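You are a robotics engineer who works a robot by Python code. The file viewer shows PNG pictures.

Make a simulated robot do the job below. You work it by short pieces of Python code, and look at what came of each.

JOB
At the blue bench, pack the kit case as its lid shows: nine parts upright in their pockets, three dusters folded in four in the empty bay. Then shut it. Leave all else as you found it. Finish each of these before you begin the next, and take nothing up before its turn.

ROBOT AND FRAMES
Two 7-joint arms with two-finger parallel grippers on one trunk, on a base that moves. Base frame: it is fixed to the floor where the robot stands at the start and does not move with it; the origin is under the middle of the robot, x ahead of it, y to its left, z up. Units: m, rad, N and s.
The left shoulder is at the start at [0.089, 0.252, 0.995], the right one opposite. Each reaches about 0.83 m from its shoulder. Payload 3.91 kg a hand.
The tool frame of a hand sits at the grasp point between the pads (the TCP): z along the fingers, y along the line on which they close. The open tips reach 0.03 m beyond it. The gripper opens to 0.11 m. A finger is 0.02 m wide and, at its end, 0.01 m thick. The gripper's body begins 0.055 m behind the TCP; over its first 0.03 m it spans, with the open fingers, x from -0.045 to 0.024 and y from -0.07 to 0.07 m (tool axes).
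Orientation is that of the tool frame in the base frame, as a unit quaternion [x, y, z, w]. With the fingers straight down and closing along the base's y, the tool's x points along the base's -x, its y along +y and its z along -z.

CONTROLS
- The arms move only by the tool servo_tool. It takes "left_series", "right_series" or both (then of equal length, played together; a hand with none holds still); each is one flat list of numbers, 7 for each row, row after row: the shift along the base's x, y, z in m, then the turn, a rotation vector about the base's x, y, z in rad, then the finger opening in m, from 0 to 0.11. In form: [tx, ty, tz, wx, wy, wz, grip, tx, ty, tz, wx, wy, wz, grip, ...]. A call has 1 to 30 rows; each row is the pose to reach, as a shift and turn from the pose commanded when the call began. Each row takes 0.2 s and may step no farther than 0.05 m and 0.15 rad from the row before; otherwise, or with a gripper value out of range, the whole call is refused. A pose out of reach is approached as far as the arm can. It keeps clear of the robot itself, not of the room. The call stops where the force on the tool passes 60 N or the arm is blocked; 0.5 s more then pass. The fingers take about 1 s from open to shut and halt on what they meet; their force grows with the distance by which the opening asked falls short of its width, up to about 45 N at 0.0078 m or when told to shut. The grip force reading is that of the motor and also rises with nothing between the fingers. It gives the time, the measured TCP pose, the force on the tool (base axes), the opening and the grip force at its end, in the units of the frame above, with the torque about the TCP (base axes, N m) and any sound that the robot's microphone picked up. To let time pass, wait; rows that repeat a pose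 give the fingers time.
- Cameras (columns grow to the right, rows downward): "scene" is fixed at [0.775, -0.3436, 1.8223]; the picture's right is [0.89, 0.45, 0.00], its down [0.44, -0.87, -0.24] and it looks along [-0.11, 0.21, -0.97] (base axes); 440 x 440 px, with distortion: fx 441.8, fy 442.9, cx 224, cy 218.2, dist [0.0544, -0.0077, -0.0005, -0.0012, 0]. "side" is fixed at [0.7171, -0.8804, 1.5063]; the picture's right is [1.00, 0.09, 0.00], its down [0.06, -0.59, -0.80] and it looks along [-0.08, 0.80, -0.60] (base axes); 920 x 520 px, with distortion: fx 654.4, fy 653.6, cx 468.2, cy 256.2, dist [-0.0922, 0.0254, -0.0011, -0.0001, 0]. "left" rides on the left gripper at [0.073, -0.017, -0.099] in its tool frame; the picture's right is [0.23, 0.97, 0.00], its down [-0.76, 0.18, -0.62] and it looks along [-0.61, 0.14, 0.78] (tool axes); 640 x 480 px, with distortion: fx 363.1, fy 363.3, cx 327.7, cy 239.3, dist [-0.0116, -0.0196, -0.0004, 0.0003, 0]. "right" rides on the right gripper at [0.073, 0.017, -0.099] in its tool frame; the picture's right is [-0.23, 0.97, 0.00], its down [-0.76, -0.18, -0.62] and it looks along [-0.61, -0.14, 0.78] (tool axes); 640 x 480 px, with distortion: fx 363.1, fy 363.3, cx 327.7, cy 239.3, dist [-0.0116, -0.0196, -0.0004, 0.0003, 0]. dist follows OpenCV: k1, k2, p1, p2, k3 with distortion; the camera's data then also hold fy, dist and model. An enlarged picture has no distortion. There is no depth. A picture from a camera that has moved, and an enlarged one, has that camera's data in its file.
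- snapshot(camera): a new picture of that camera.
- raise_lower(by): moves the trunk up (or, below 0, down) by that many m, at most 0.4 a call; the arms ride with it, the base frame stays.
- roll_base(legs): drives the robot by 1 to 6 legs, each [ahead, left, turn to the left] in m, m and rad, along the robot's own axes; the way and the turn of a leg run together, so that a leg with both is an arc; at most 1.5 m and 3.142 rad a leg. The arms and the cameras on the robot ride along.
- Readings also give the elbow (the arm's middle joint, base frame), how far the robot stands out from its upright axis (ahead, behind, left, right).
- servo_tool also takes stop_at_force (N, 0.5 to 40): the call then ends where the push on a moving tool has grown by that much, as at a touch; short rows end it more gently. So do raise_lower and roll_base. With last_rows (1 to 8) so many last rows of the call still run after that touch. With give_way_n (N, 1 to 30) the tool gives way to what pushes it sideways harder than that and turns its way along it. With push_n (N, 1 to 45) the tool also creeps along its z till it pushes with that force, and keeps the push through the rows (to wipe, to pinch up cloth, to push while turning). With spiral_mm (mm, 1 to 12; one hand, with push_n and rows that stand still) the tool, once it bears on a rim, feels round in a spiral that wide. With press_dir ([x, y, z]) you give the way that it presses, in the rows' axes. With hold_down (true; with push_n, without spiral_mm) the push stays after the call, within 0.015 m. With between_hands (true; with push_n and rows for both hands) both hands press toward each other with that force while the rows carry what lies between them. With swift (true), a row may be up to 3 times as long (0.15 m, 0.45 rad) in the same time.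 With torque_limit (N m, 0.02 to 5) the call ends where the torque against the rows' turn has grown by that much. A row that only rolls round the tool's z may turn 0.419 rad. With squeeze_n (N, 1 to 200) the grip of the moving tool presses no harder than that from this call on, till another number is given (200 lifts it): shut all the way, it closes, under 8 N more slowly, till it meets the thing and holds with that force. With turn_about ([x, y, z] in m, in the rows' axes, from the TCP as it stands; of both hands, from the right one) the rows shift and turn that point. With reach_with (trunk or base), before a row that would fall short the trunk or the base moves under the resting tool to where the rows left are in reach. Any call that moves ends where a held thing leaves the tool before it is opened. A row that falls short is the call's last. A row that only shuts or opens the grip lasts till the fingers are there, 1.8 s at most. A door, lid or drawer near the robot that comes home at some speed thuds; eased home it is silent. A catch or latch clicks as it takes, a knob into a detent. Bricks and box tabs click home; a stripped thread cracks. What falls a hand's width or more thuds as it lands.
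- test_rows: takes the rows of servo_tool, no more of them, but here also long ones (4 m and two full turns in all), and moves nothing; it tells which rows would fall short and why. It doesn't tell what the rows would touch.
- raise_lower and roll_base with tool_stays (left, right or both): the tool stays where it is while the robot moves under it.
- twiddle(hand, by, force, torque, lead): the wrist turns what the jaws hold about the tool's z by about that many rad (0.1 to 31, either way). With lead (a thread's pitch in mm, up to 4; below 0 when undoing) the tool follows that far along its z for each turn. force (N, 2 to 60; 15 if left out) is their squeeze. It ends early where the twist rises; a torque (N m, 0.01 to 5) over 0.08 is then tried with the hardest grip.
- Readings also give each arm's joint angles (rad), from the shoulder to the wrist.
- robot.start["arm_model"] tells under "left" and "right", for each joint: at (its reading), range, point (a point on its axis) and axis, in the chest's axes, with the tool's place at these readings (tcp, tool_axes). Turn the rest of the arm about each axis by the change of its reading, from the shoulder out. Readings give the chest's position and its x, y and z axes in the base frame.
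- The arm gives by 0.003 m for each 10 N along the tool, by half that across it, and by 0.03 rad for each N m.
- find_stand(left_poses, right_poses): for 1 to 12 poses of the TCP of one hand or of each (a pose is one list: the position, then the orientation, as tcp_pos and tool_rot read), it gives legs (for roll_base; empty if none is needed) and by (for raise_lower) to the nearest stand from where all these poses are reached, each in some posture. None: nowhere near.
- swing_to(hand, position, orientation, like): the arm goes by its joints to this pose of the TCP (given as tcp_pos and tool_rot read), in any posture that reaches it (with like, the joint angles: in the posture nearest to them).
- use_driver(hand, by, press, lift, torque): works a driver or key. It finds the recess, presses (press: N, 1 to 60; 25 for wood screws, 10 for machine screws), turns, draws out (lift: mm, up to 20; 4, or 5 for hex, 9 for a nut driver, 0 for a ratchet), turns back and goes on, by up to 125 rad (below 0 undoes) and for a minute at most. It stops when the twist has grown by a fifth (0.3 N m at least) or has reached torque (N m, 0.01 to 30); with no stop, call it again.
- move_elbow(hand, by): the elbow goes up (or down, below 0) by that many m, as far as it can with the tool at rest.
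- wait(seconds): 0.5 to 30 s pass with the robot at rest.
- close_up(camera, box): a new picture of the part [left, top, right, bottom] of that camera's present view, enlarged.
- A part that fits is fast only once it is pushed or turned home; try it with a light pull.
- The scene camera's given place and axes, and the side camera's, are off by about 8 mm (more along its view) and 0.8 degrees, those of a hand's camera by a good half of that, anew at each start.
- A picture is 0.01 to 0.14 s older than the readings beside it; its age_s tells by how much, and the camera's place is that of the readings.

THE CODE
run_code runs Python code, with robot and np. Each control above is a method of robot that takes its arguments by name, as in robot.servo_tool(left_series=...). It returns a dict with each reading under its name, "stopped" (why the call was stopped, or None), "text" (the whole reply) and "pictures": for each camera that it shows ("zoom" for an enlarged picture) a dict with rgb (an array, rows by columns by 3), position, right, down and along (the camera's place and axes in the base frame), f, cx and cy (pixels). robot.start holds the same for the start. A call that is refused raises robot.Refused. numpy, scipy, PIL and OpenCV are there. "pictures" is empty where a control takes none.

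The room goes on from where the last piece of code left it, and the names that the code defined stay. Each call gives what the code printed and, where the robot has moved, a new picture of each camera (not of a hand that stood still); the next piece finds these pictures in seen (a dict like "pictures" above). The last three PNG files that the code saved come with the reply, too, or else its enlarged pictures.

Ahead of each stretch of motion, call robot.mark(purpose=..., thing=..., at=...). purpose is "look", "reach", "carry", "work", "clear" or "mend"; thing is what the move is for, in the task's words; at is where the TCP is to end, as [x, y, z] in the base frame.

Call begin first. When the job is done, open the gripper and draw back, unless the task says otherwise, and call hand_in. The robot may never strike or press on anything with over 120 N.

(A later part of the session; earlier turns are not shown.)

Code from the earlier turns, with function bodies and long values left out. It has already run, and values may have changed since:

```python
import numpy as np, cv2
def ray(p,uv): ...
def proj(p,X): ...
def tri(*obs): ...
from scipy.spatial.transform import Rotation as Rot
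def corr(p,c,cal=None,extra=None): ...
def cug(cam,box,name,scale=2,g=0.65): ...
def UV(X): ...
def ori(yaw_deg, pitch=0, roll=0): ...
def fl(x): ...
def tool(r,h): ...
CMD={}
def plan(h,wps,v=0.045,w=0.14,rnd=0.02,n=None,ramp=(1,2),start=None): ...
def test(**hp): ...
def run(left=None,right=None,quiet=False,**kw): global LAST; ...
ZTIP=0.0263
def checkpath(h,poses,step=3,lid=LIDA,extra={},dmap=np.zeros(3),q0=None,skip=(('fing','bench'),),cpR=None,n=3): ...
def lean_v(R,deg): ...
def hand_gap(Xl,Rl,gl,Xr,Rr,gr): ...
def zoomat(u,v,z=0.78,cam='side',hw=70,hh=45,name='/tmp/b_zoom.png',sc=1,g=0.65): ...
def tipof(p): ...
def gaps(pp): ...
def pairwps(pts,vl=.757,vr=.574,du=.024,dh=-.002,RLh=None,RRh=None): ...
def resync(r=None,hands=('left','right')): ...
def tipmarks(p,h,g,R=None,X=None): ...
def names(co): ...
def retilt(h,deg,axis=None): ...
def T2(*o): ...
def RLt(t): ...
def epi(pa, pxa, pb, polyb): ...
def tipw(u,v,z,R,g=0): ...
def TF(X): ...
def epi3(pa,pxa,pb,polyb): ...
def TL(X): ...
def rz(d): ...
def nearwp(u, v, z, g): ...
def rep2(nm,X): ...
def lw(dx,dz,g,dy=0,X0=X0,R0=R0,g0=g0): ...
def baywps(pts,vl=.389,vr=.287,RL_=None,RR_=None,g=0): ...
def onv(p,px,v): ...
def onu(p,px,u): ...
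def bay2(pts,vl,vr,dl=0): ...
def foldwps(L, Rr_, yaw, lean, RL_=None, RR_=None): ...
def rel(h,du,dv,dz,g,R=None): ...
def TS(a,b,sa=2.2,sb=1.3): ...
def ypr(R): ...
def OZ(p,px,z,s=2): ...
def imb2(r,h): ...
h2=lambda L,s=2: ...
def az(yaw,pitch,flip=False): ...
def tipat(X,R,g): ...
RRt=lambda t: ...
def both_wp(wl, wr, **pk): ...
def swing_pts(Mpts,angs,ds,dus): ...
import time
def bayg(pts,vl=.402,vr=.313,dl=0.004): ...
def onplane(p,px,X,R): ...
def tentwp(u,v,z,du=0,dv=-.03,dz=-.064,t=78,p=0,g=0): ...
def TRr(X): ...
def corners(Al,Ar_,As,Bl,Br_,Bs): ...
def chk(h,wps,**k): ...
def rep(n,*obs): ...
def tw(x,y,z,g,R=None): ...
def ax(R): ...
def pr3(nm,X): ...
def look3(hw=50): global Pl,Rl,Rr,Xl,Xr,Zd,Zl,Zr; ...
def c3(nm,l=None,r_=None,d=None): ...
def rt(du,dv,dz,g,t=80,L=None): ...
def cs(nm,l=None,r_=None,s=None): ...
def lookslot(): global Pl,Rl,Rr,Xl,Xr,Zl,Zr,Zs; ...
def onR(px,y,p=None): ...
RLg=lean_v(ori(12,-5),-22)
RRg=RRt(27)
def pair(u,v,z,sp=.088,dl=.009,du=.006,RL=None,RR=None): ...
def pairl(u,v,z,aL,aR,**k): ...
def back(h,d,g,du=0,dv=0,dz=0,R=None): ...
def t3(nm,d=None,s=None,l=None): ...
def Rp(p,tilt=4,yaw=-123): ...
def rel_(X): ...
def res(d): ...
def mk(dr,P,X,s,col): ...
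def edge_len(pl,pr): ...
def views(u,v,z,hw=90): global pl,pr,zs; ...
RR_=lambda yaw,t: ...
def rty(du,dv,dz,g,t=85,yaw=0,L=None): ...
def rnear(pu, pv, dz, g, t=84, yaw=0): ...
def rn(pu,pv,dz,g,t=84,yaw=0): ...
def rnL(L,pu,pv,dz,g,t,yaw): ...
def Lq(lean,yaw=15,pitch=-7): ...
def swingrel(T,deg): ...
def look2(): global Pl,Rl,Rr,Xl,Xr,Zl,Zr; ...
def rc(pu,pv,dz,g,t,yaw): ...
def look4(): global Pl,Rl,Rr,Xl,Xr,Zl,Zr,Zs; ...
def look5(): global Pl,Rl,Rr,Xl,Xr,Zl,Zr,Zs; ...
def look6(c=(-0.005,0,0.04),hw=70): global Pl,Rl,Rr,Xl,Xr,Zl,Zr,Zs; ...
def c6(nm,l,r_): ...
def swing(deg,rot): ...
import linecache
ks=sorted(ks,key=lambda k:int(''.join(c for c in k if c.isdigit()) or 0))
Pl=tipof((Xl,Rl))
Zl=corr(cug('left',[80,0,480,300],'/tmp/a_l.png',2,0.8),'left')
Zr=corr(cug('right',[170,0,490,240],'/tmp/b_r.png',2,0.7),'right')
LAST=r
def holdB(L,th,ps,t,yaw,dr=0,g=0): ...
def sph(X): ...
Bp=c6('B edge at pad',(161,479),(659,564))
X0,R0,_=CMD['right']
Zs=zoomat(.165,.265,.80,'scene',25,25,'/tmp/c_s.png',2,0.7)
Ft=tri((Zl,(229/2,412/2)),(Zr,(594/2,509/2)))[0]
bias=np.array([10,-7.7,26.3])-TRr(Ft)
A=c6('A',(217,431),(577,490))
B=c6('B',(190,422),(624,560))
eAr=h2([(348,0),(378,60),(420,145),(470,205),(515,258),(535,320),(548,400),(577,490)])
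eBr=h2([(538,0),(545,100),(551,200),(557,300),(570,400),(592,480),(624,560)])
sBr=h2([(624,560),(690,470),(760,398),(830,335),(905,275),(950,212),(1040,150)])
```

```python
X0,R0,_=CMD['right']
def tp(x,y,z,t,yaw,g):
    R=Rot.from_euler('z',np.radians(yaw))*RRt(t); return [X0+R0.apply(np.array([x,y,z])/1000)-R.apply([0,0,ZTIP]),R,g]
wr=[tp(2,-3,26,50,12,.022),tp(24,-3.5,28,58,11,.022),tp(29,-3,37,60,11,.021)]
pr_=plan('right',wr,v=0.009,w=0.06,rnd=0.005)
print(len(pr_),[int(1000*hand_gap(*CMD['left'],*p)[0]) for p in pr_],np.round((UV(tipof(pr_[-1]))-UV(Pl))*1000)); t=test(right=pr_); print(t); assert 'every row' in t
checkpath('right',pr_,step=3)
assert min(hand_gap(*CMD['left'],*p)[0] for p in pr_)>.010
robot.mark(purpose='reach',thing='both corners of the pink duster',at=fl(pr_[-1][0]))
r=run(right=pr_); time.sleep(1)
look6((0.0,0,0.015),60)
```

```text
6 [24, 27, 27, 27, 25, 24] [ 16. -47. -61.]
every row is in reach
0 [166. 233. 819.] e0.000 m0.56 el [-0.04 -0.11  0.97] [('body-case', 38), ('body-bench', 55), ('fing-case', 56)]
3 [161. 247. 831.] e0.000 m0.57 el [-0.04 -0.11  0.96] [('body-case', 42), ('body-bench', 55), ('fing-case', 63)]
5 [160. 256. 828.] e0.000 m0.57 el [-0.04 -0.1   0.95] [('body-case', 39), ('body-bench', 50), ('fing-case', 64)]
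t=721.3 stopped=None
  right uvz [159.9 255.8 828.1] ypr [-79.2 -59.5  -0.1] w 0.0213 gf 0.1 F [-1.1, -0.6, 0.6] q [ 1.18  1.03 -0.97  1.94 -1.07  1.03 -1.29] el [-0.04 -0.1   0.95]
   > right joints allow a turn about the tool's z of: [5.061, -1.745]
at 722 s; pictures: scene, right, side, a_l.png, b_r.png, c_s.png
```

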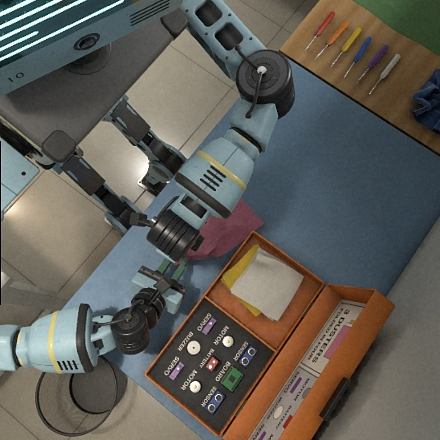

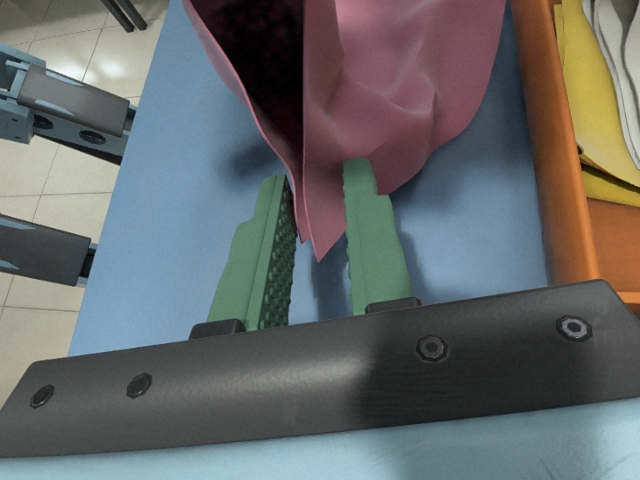

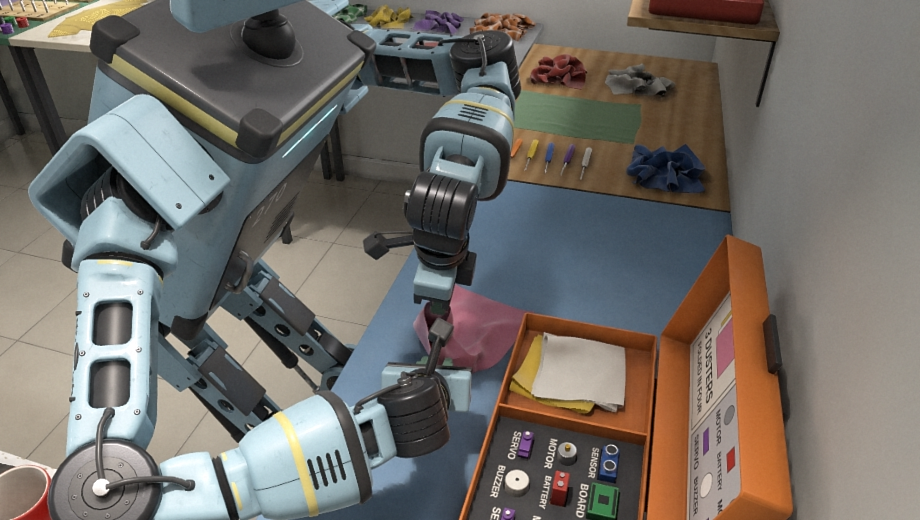

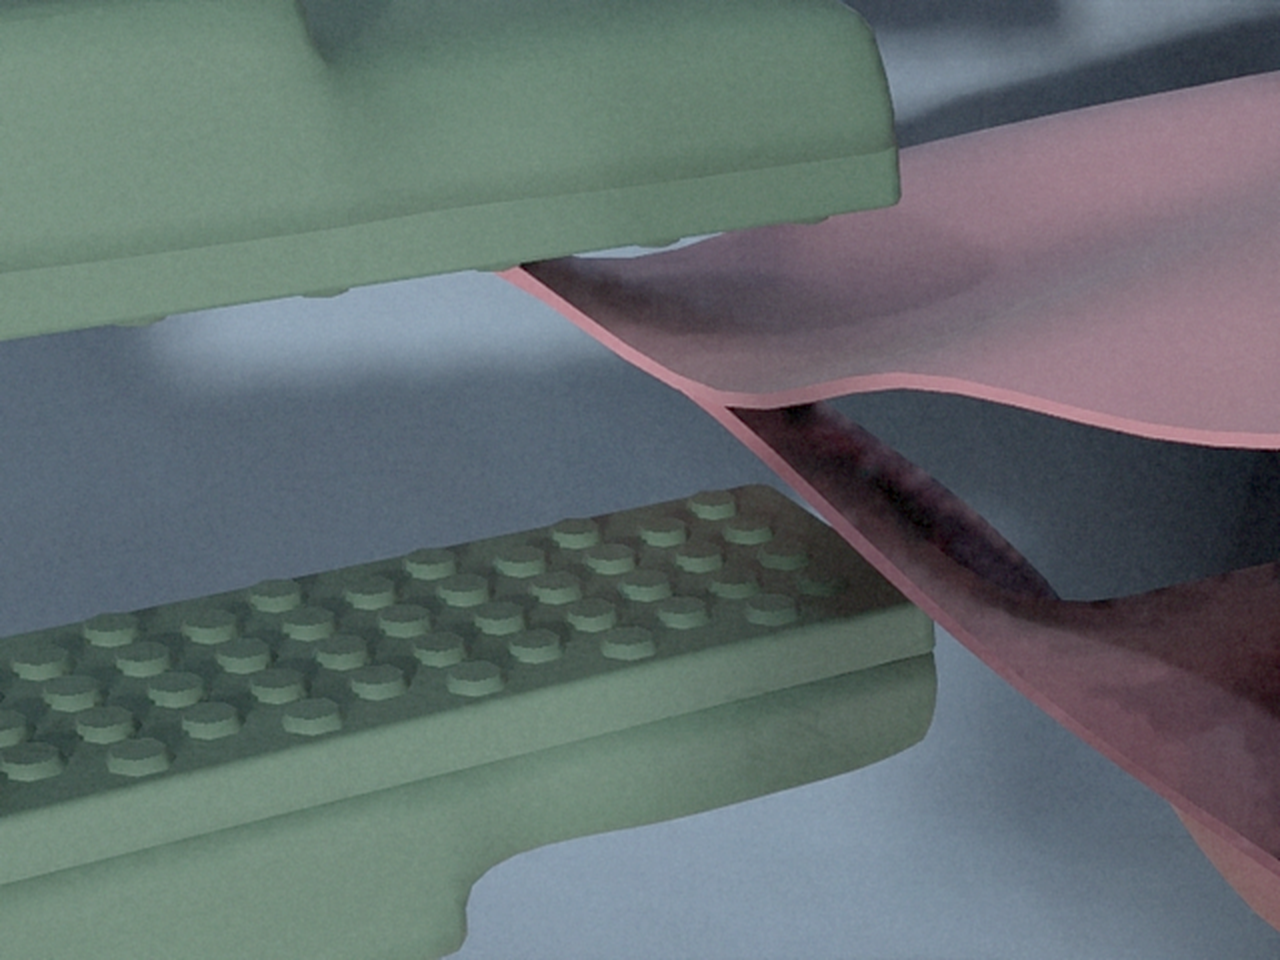

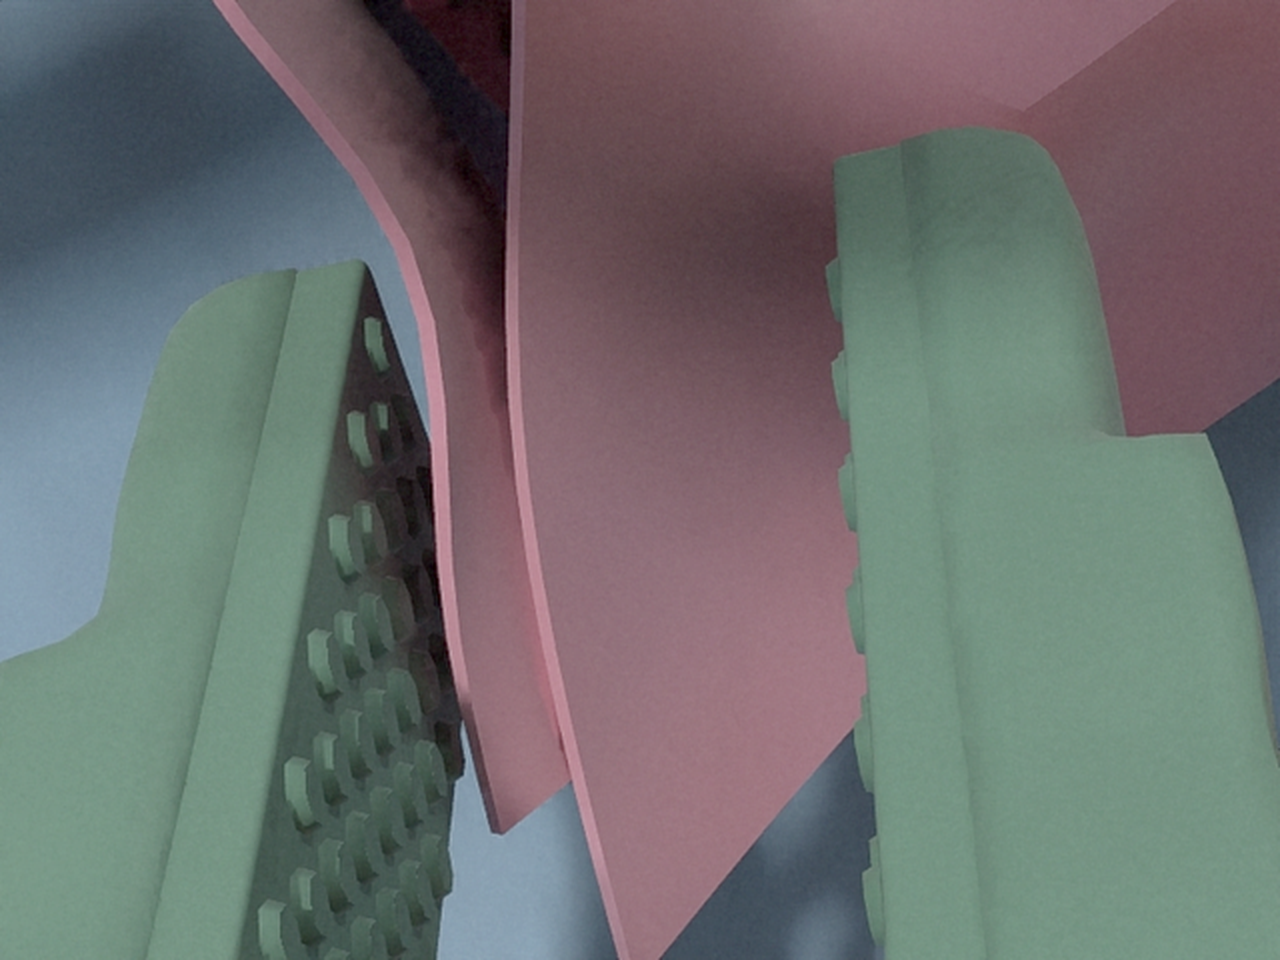

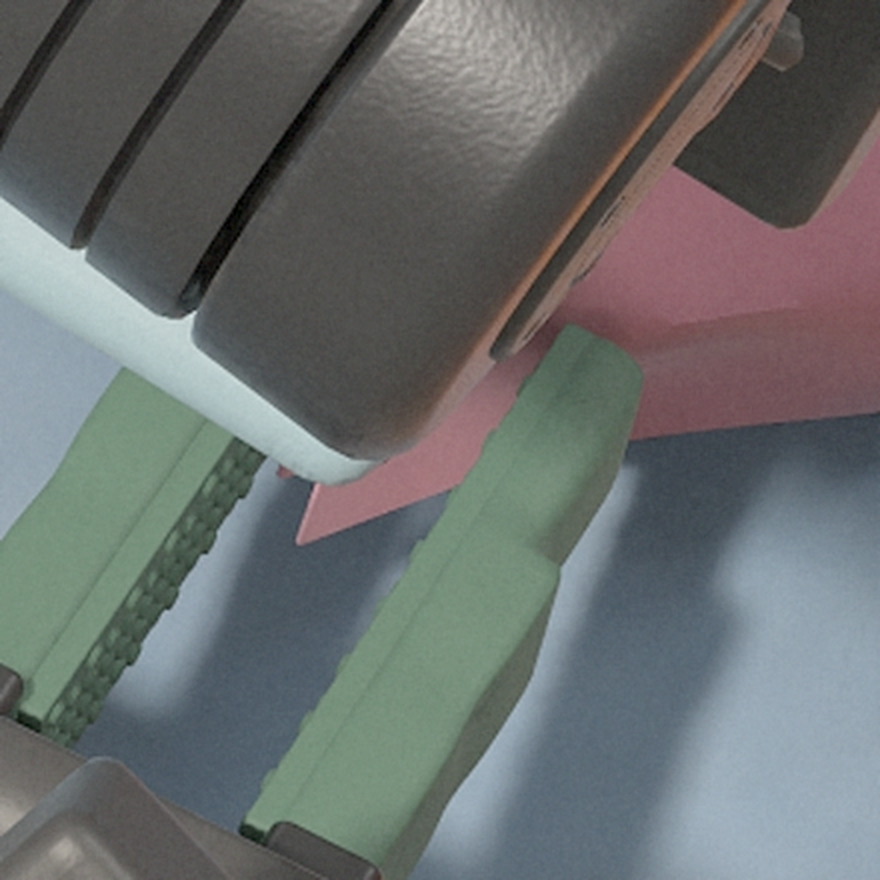

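```python
Ft=tri((Zl,(900/2,203/2)),(Zr,(362/2,260/2)))[0]; bias=np.array([10,-10.65,26.3])-TRr(Ft); print('bias',bias)
eAr=h2([(220,0),(300,100),(370,195),(420,300),(438,420),(445,580),(465,720),(500,832)])
for p in h2([(560,305),(630,352),(700,392),(780,400),(900,381),(1050,410)]):
    X=epi3(Zl,p,Zr,eAr); print('eA',np.round(proj(Zr,[X])[0]*2),np.round(TRr(X)+bias))
eBr=h2([(517,0),(515,150),(512,300),(520,480),(545,630),(580,790),(625,960)])
for p in h2([(560,305),(630,352),(700,395),(800,490),(900,583),(1050,710)]):
    X=epi3(Zl,p,Zr,eBr); print('eB',np.round(proj(Zr,[X])[0]*2),np.round(TRr(X)+bias))
X0,R0,_=CMD['right']; X1=X0+R0.apply([0,0,.004])
robot.mark(purpose='work',thing='pinch both corners of the pink duster',at=fl(X1))
r=run(right=[[X0+R0.apply([0,0,.0025]),R0,.018],[X1,R0,.012],[X1,R0,0],[X1,R0,0],[X1,R0,0],[X1,R0,0]],squeeze_n=40)
look2()
```

```text
bias [ 4.6   3.35 -3.2 ]
eA [446. 592.] [ 2. -6.  9.]
eA [440. 482.] [ 7. -5. 11.]
eA [431. 375.] [12. -4. 12.]
eA [411. 283.] [15. -5. 15.]
eA [324. 134.] [21. -7. 18.]
eA [241. -34.] [29. -9. 21.]
eB [553. 668.] [-5. -3. 13.]
eB [531. 546.] [ 1. -3. 13.]
eB [518. 434.] [ 7. -2. 14.]
eB [513. 247.] [16.  0. 15.]
eB [516.  57.] [24.  3. 16.]
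eB [564. -79.] [28.  6. 19.]
t=723.4 stopped=None
  right uvz [159.6 259.  826.3] ypr [-79.2 -59.5  -0.1] w 0.0021 gf 41.4 F [-1.0, -0.2, 0.2] q [ 1.18  1.02 -0.97  1.94 -1.08  1.03 -1.28] el [-0.04 -0.1   0.95]
   > right joints allow a turn about the tool's z of: [5.061, -1.745]
at 723 s; pictures: scene, right, side, a_l.png, b_r.png
```

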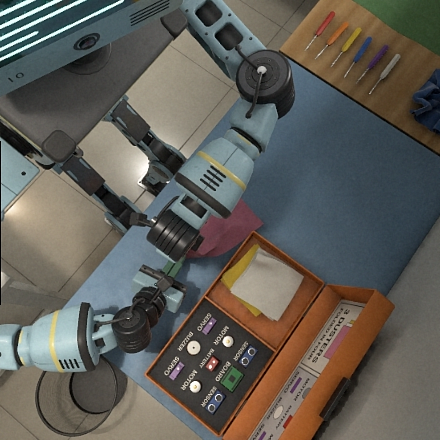

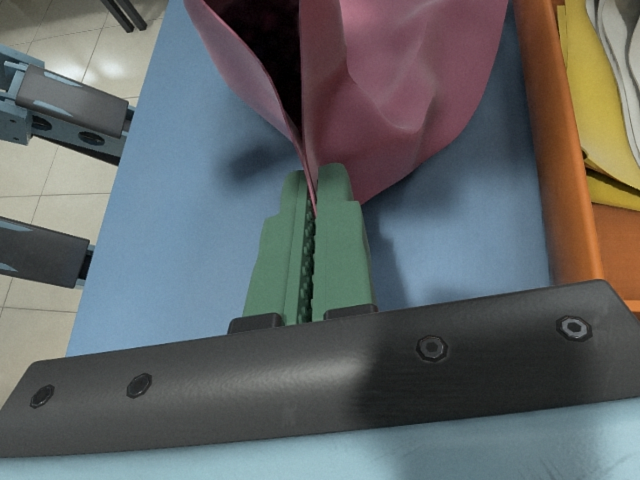

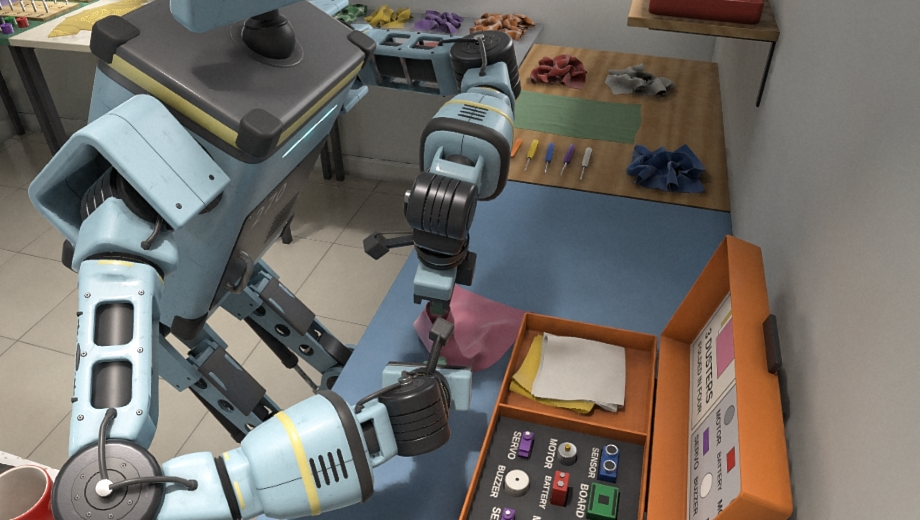

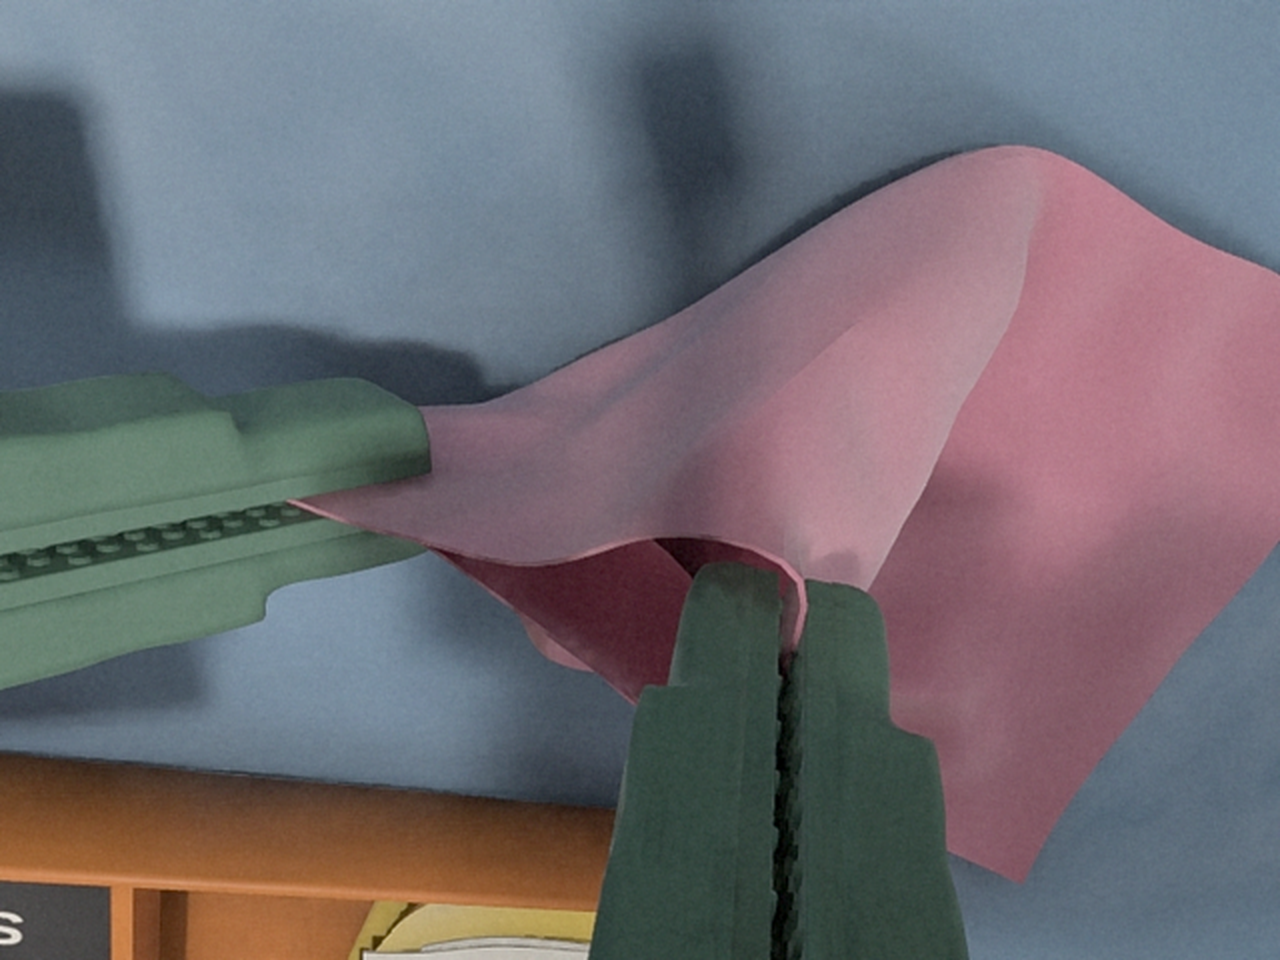

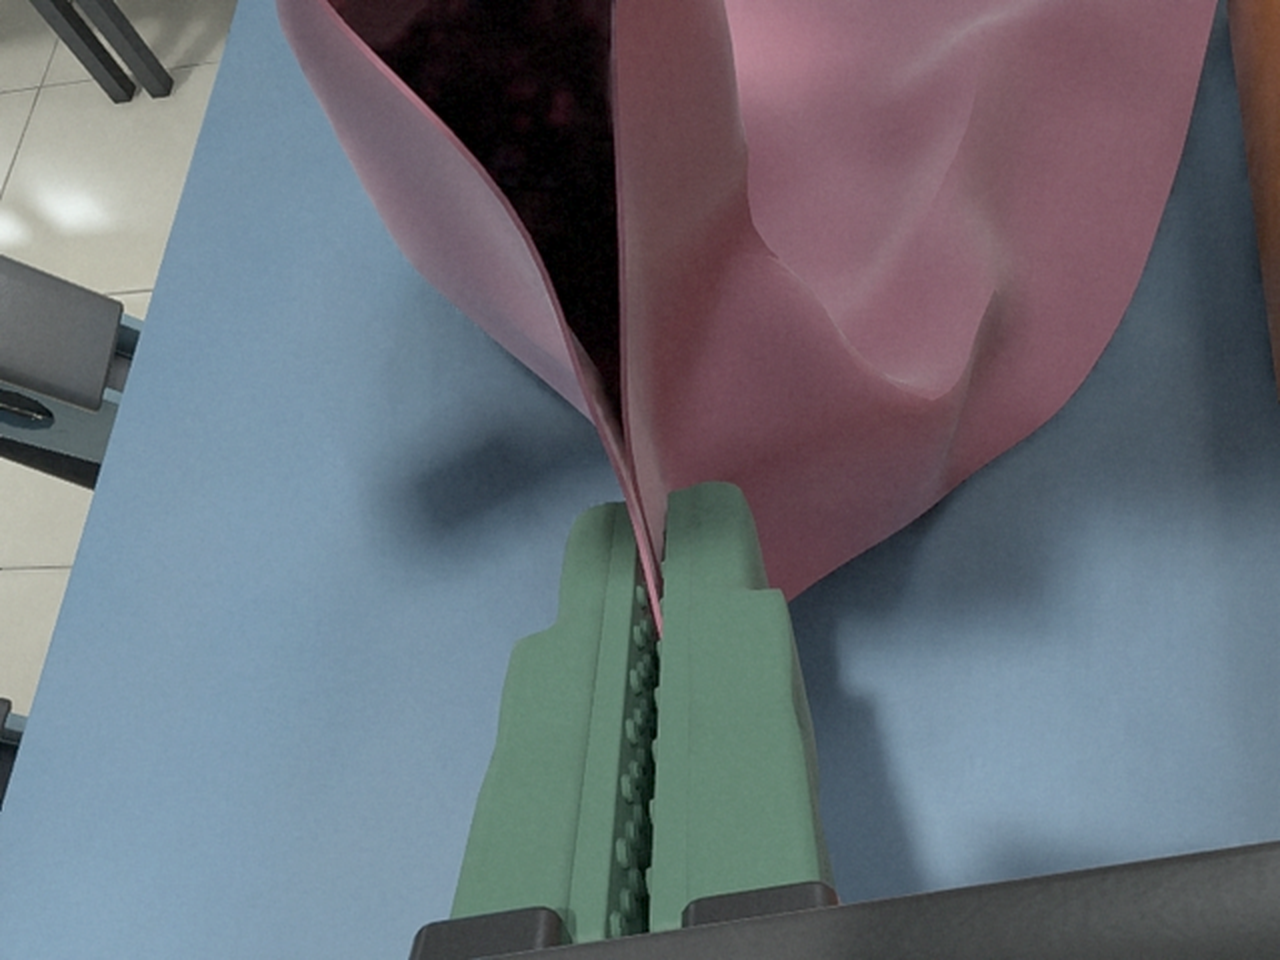

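```python
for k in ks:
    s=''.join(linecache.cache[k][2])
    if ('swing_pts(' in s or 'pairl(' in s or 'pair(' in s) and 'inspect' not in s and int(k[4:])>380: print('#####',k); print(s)
d=UV(tipof(CMD['right']))-UV(tipof(CMD['left'])); print(d,np.linalg.norm(d),np.degrees(np.arctan2(-d[1],-d[2])))
```

```text
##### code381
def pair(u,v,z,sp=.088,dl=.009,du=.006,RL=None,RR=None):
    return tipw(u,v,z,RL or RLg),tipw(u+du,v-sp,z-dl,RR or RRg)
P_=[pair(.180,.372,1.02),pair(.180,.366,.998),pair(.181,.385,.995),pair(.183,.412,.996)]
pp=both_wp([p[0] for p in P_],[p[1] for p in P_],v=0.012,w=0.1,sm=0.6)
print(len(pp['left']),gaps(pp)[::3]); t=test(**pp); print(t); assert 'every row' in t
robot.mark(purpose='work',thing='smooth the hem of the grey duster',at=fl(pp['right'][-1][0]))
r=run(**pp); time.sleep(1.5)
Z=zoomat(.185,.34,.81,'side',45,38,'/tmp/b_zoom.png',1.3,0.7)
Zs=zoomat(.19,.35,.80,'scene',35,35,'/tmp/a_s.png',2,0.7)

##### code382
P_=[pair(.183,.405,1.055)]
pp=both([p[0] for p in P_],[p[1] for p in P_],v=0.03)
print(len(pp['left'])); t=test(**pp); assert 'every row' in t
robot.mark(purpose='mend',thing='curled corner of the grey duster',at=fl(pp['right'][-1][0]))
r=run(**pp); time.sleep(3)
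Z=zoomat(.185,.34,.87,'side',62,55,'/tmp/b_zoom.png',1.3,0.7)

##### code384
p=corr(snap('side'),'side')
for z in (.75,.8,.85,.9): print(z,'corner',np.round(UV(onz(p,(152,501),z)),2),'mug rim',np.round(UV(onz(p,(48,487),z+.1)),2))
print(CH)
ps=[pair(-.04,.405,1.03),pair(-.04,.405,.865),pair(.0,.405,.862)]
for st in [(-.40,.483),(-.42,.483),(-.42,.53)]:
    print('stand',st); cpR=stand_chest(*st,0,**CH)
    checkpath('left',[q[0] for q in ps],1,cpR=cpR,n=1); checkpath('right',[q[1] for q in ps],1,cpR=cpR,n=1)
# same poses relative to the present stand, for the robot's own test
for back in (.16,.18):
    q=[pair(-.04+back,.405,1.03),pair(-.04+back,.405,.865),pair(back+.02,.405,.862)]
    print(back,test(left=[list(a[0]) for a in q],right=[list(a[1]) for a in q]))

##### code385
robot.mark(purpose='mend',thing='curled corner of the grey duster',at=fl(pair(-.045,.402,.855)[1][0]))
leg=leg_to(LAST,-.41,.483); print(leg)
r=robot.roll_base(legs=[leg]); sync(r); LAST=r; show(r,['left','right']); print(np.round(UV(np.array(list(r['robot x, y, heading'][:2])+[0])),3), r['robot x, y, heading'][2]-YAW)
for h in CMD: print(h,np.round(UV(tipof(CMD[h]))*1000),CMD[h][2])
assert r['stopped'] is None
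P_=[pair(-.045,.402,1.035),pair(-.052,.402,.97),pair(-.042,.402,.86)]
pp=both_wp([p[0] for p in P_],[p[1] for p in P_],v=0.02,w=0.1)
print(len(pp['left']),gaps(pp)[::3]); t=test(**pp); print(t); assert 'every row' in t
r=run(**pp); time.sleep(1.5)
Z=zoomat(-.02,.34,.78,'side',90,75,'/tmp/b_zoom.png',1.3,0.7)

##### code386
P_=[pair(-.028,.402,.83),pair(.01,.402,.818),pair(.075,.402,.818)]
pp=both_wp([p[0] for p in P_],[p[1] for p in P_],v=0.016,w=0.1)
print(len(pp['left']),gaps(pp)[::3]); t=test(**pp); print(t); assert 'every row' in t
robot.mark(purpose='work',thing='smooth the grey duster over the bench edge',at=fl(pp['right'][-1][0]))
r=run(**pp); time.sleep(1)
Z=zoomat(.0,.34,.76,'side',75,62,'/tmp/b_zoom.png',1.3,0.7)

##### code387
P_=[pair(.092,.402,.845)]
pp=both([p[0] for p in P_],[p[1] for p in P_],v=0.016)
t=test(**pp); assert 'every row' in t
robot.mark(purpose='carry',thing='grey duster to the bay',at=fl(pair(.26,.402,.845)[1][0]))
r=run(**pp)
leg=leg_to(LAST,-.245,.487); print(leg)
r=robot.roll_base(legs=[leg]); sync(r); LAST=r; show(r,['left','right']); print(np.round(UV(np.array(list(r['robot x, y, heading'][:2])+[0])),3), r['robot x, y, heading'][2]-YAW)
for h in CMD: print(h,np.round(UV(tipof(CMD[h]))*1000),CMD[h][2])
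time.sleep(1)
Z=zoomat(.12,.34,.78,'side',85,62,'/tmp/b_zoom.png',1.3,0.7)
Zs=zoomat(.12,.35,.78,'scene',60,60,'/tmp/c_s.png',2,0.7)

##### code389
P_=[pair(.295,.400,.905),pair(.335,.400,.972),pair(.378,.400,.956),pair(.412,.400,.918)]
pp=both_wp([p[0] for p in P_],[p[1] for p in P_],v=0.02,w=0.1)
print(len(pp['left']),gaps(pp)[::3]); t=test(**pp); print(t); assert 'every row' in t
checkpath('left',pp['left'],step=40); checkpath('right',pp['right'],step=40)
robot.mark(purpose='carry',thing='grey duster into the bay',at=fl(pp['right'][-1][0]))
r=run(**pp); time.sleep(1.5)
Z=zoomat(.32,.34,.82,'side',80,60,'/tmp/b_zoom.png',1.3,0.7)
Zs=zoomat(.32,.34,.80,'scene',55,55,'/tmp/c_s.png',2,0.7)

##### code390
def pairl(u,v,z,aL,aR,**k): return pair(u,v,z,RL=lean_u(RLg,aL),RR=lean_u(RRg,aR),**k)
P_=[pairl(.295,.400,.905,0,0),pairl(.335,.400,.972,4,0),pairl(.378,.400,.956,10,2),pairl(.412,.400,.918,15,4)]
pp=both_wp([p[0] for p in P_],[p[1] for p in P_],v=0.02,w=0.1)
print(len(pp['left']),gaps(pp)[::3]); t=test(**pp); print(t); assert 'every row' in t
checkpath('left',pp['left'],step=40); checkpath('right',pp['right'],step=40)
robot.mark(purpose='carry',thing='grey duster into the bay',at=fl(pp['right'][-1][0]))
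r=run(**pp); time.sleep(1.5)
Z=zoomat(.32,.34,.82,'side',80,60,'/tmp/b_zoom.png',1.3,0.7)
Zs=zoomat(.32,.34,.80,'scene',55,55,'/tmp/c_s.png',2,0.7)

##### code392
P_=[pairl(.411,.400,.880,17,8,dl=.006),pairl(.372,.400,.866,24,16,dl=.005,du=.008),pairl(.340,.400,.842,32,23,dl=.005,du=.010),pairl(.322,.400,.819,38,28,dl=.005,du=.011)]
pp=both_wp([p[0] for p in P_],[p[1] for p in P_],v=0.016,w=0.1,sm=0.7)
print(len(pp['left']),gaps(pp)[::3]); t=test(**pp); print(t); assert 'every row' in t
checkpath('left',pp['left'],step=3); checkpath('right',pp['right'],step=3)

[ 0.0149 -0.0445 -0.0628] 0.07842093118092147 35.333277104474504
at 723 s; pictures: none, as the robot has not moved
```

```python
Mp=[(.146,.345,.93),(.156,.360,.995),(.166,.366,1.064)]
Rp=swing_pts(Mp,[46,66,84],[.0785,.079,.079],[.012,.009,.006])
RLs=[lean_v(ori(8,-7),8),lean_v(ori(11,-6),-8),RLg]
RRs=[Rot.from_euler('z',np.radians(7))*RRt(53),Rot.from_euler('z',np.radians(3))*RRt(39),RRg]
wl=[tipw(*M,R) for M,R in zip(Mp,RLs)]; wr=[tipw(*P,R) for P,R in zip(Rp,RRs)]
pp=both_wp(wl,wr,v=.024,w=.11); print(len(pp['left']),gaps(pp)); t=test(**pp); print(t); assert 'every row' in t
checkpath('right',pp['right'],step=4); checkpath('left',pp['left'],step=4)
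assert min(g[0] for g in gaps(pp))>=10
robot.mark(purpose='work',thing='fold the pink duster in half',at=fl(pp['right'][-1][0]))
r=run(**pp); time.sleep(2.5)
Z=zoomat(.17,.32,.90,'side',80,75,'/tmp/b_zoom.png',1.5,0.7)
```

```text
12 [(22, 78), (23, 78), (25, 78), (26, 78), (28, 78), (30, 78), (32, 78), (33, 78), (35, 78), (36, 78), (38, 78), (39, 79)]
every row is in reach
0 [160. 261. 842.] e0.000 m0.53 el [-0.04 -0.1   0.96] [('body-case', 53), ('body-bench', 66), ('fing-case', 78)]
4 [163. 269. 935.] e0.000 m0.35 el [-0.01 -0.11  1.01] [('fing-case', 130), ('body-case', 150), ('body-bench', 175)]
8 [ 169.  273. 1028.] e0.000 m0.37 el [ 0.04 -0.08  1.06] [('fing-case', 208), ('elbow-bench', 241), ('upper-bench', 244)]
11 [ 172.  275. 1079.] e0.000 m0.39 el [ 0.07 -0.06  1.09] [('fing-case', 256), ('elbow-bench', 272), ('upper-bench', 272)]
0 [145. 325. 914.] e0.000 m0.24 el [0.14 0.59 1.14] [('fing-case', 125), ('body-case', 166), ('body-bench', 189)]
4 [154. 352. 987.] e0.000 m0.45 el [0.15 0.66 1.17] [('fing-case', 177), ('elbow-shelf', 221), ('upper-shelf', 226)]
8 [ 163.  370. 1052.] e0.000 m0.55 el [0.14 0.72 1.18] [('elbow-shelf', 182), ('upper-shelf', 187), ('fing-case', 233)]
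11 [ 168.  376. 1088.] e0.000 m0.59 el [0.14 0.74 1.18] [('elbow-shelf', 171), ('upper-shelf', 176), ('fore-shelf', 241)]
t=726.3 stopped=None
  left uvz [ 167.6  374.5 1088.8] ypr [  8.9  -9.  -22. ] w 0.0018 gf 45.0 F [-2.9, -5.7, 0.2] q [ 2.34  0.3  -1.35  1.75 -1.17  1.41 -1.44] el [0.14 0.74 1.18]
  right uvz [ 172.7  276.3 1079.5] ypr [-89.9 -27.1   0.3] w 0.0021 gf 41.2 F [0.9, 5.7, 0.1] q [ 2.02  0.82 -0.97  2.07 -1.22  1.62 -0.24] el [ 0.07 -0.06  1.1 ]
   > left joints allow a turn about the tool's z of: [1.571, -4.887] | right joints allow a turn about the tool's z of: [3.316, -2.793]
at 727 s; pictures: scene, right, left, side, b_zoom.png
```

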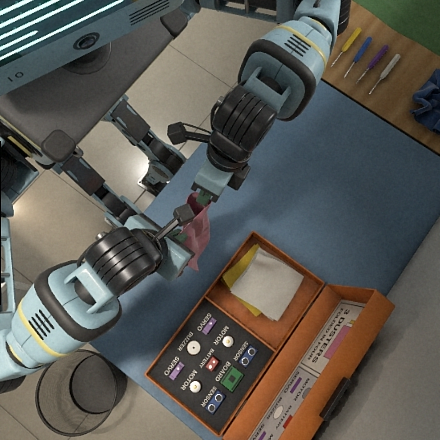

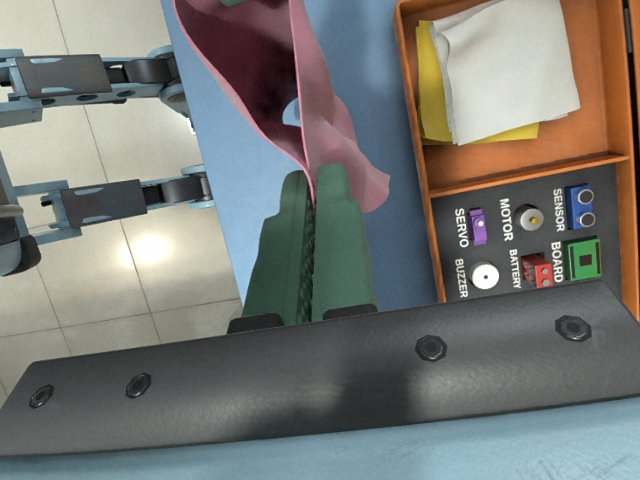

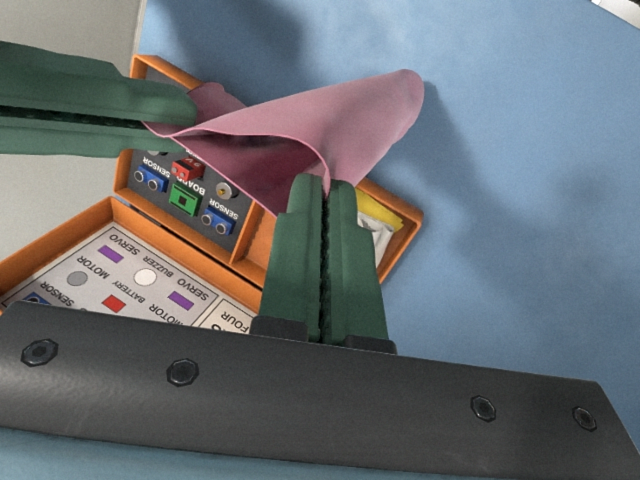

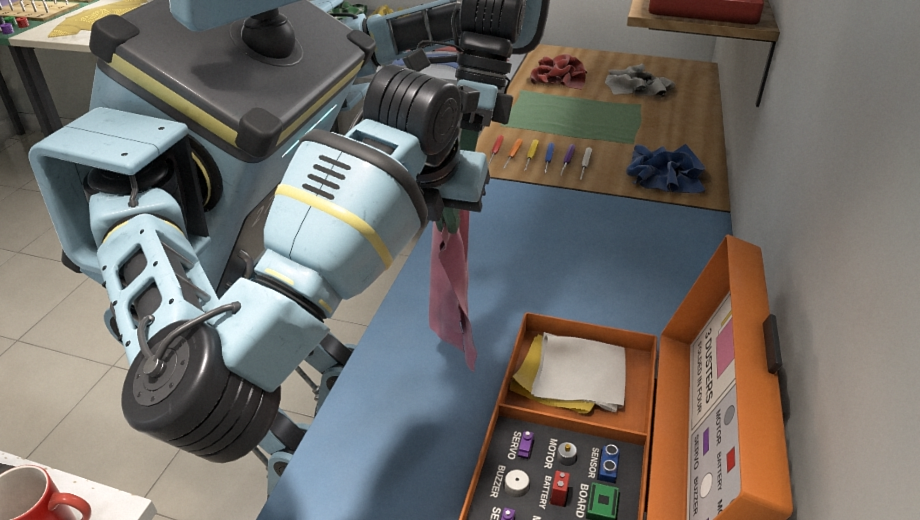

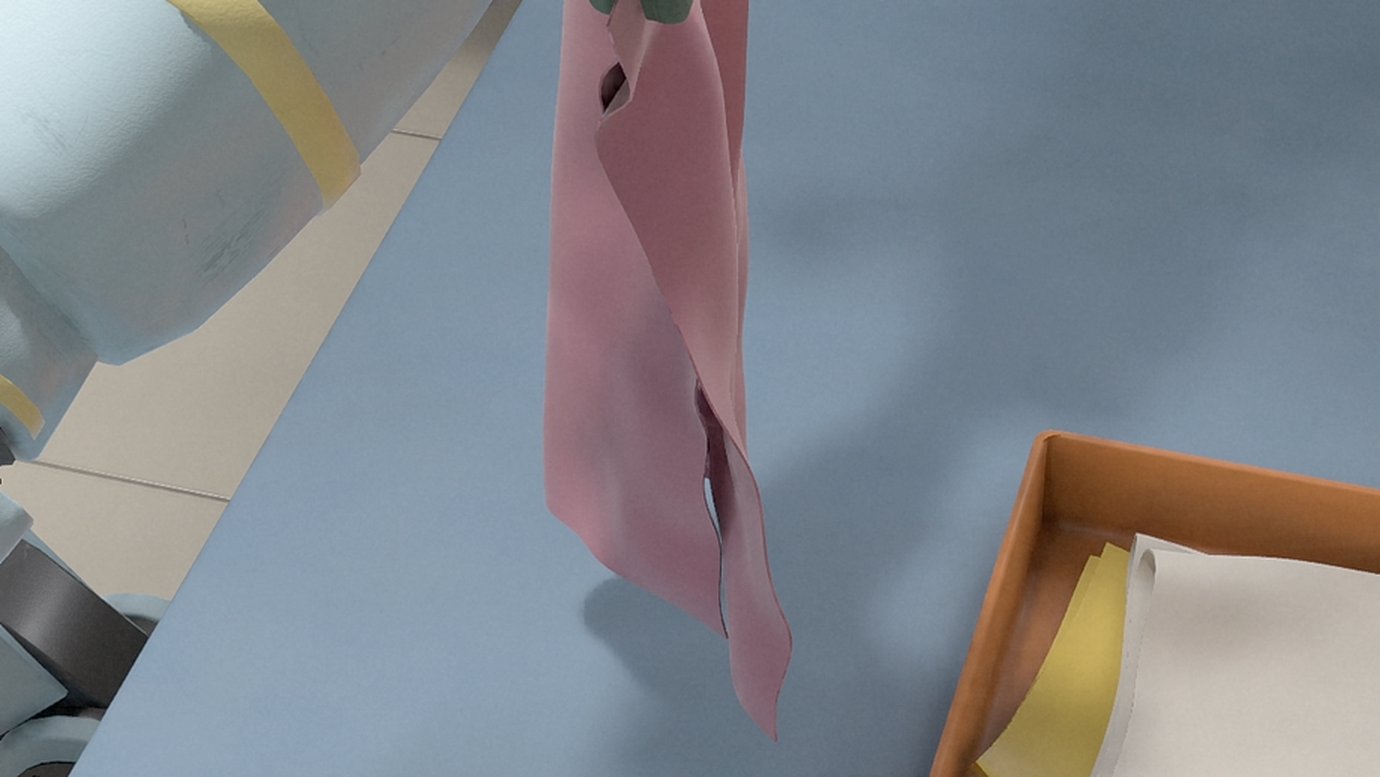

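```python
Xl,Rl=tool(LAST,'left'); Xr,Rr=tool(LAST,'right'); Pl=tipof((Xl,Rl))
Zs=zoomat(.17,.30,.86,'scene',40,40,'/tmp/c_s.png',2,0.7)
Zr=corr(cug('right',[220,60,440,225],'/tmp/b_r.png',2,0.7),'right')
Zl=corr(cug('left',[130,40,450,280],'/tmp/a_l.png',2,0.7),'left')
```

```text
at 727 s; pictures: c_s.png, b_r.png, a_l.png
```

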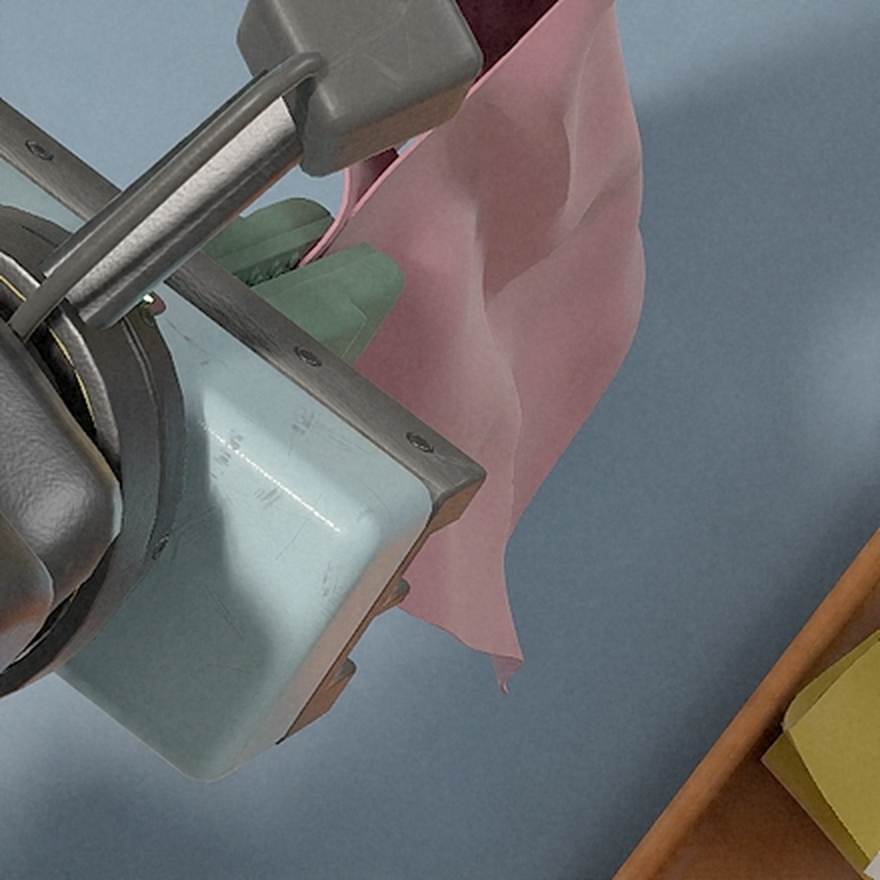

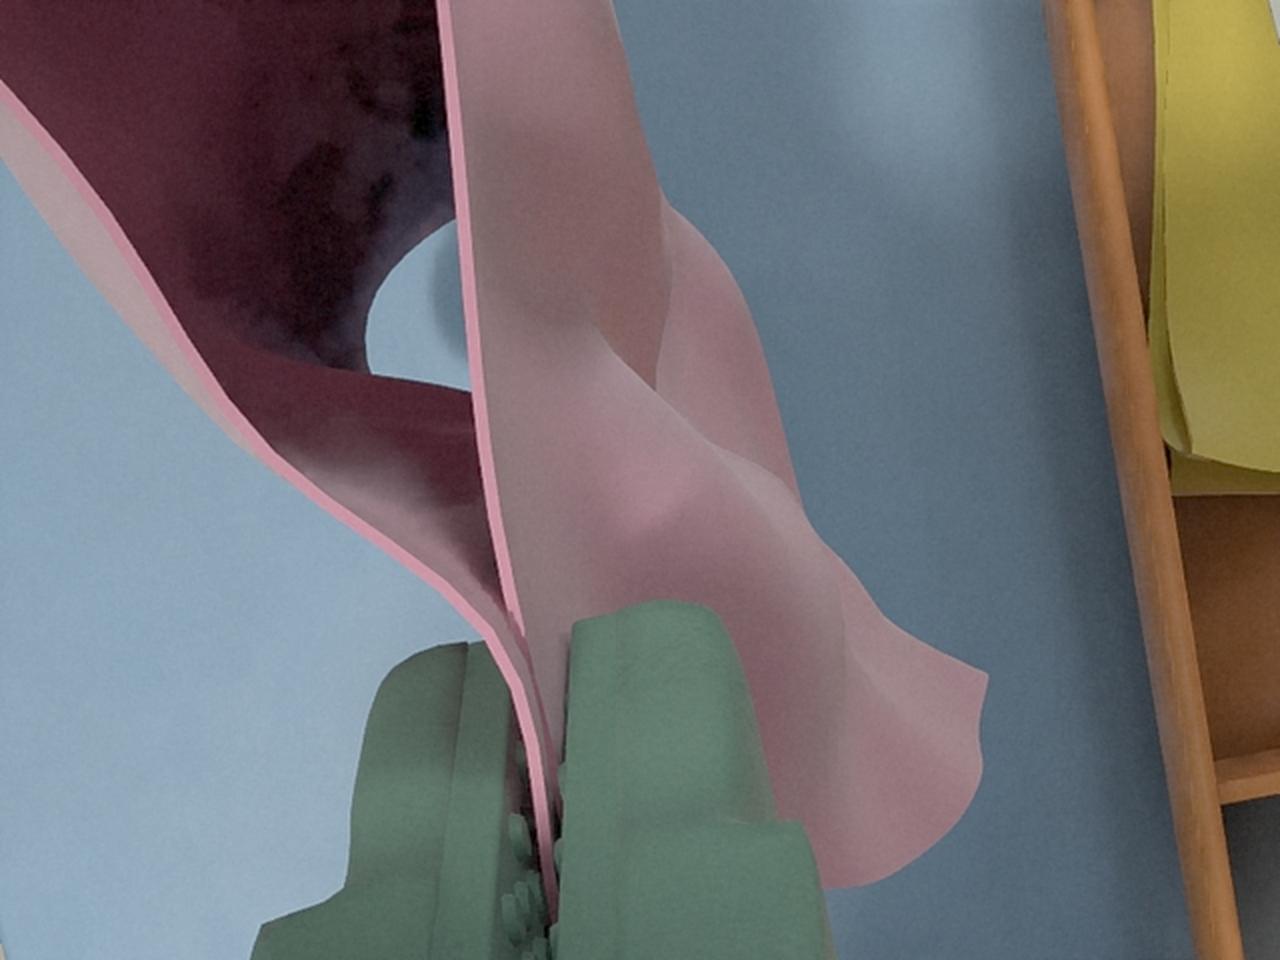

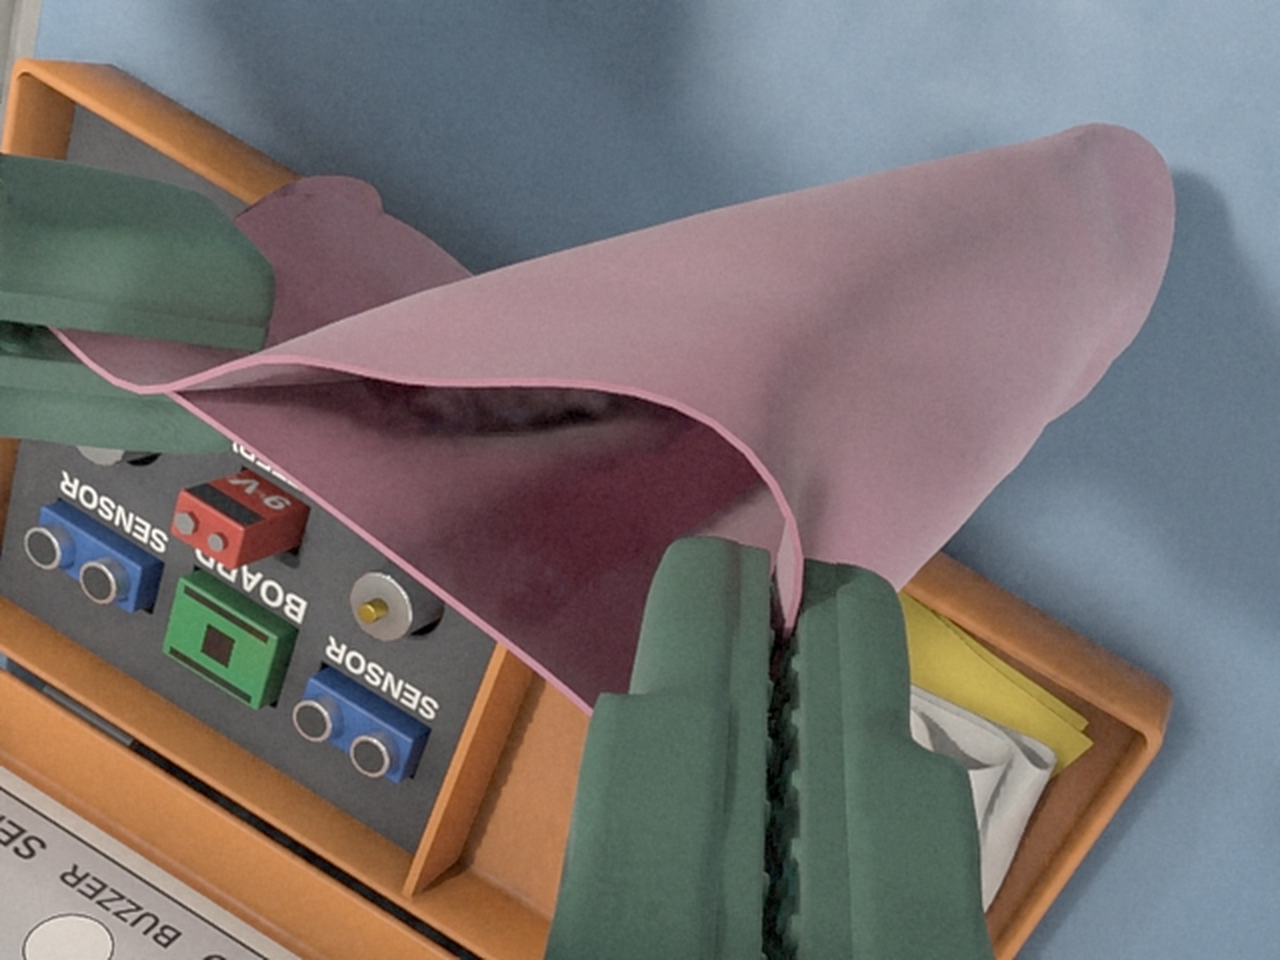

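```python
f=lambda p,s:(p[0]/s,p[1]/s)
print(Z['rgb'].shape)
DB,e=tri((Z,f((776,741),1.5)),(Zs,f((505,692),2)),(Zr,f((988,677),2))); print('DB',np.round(UV(DB)*1000),e)
for nm,P in (('DB',DB),):
    print(np.round(proj(Zl,[P])[0]*2))
X,e=tri((Z,f((726,637),1.5)),(Zl,f((383,210),2))); print('DA?',np.round(UV(X)*1000),e)
X,e=tri((Z,f((548,508),1.5)),(Zl,f((1110,125),2))); print('fold bottom?',np.round(UV(X)*1000),e)
o,v=ray(Z,f((726,637),1.5))
for z in (.79,.80,.81,.82,.83):
    P=o+v*(z-o[2])/v[2]; print(z,np.round(UV(P)*1000),np.round(proj(Zl,[P])[0]*2),np.round(proj(Zr,[P])[0]*2),np.round(proj(Zs,[P])[0]*2))
Zl2=corr(cug('left',[170,65,270,140],'/tmp/a_l2.png',2,0.7),'left')
```

```text
(518, 920, 3)
DB [209. 272. 823.] [0.0018, 0.0022, 0.004]
[713. 332.]
DA? [203. 222. 909.] [0.0049, 0.0049]
fold bottom? [120. 340. 824.] [0.0004, 0.0004]
0.79 [175. 336. 790.] [1008.  318.] [718. 379.] [581. 381.]
0.8 [177. 327. 800.] [965. 314.] [739. 423.] [563. 414.]
0.81 [180. 317. 810.] [921. 310.] [761. 469.] [543. 448.]
0.82 [183. 308. 820.] [875. 305.] [785. 517.] [524. 482.]
0.83 [186. 298. 830.] [828. 301.] [809. 568.] [504. 517.]
at 727 s; pictures: a_l2.png
```

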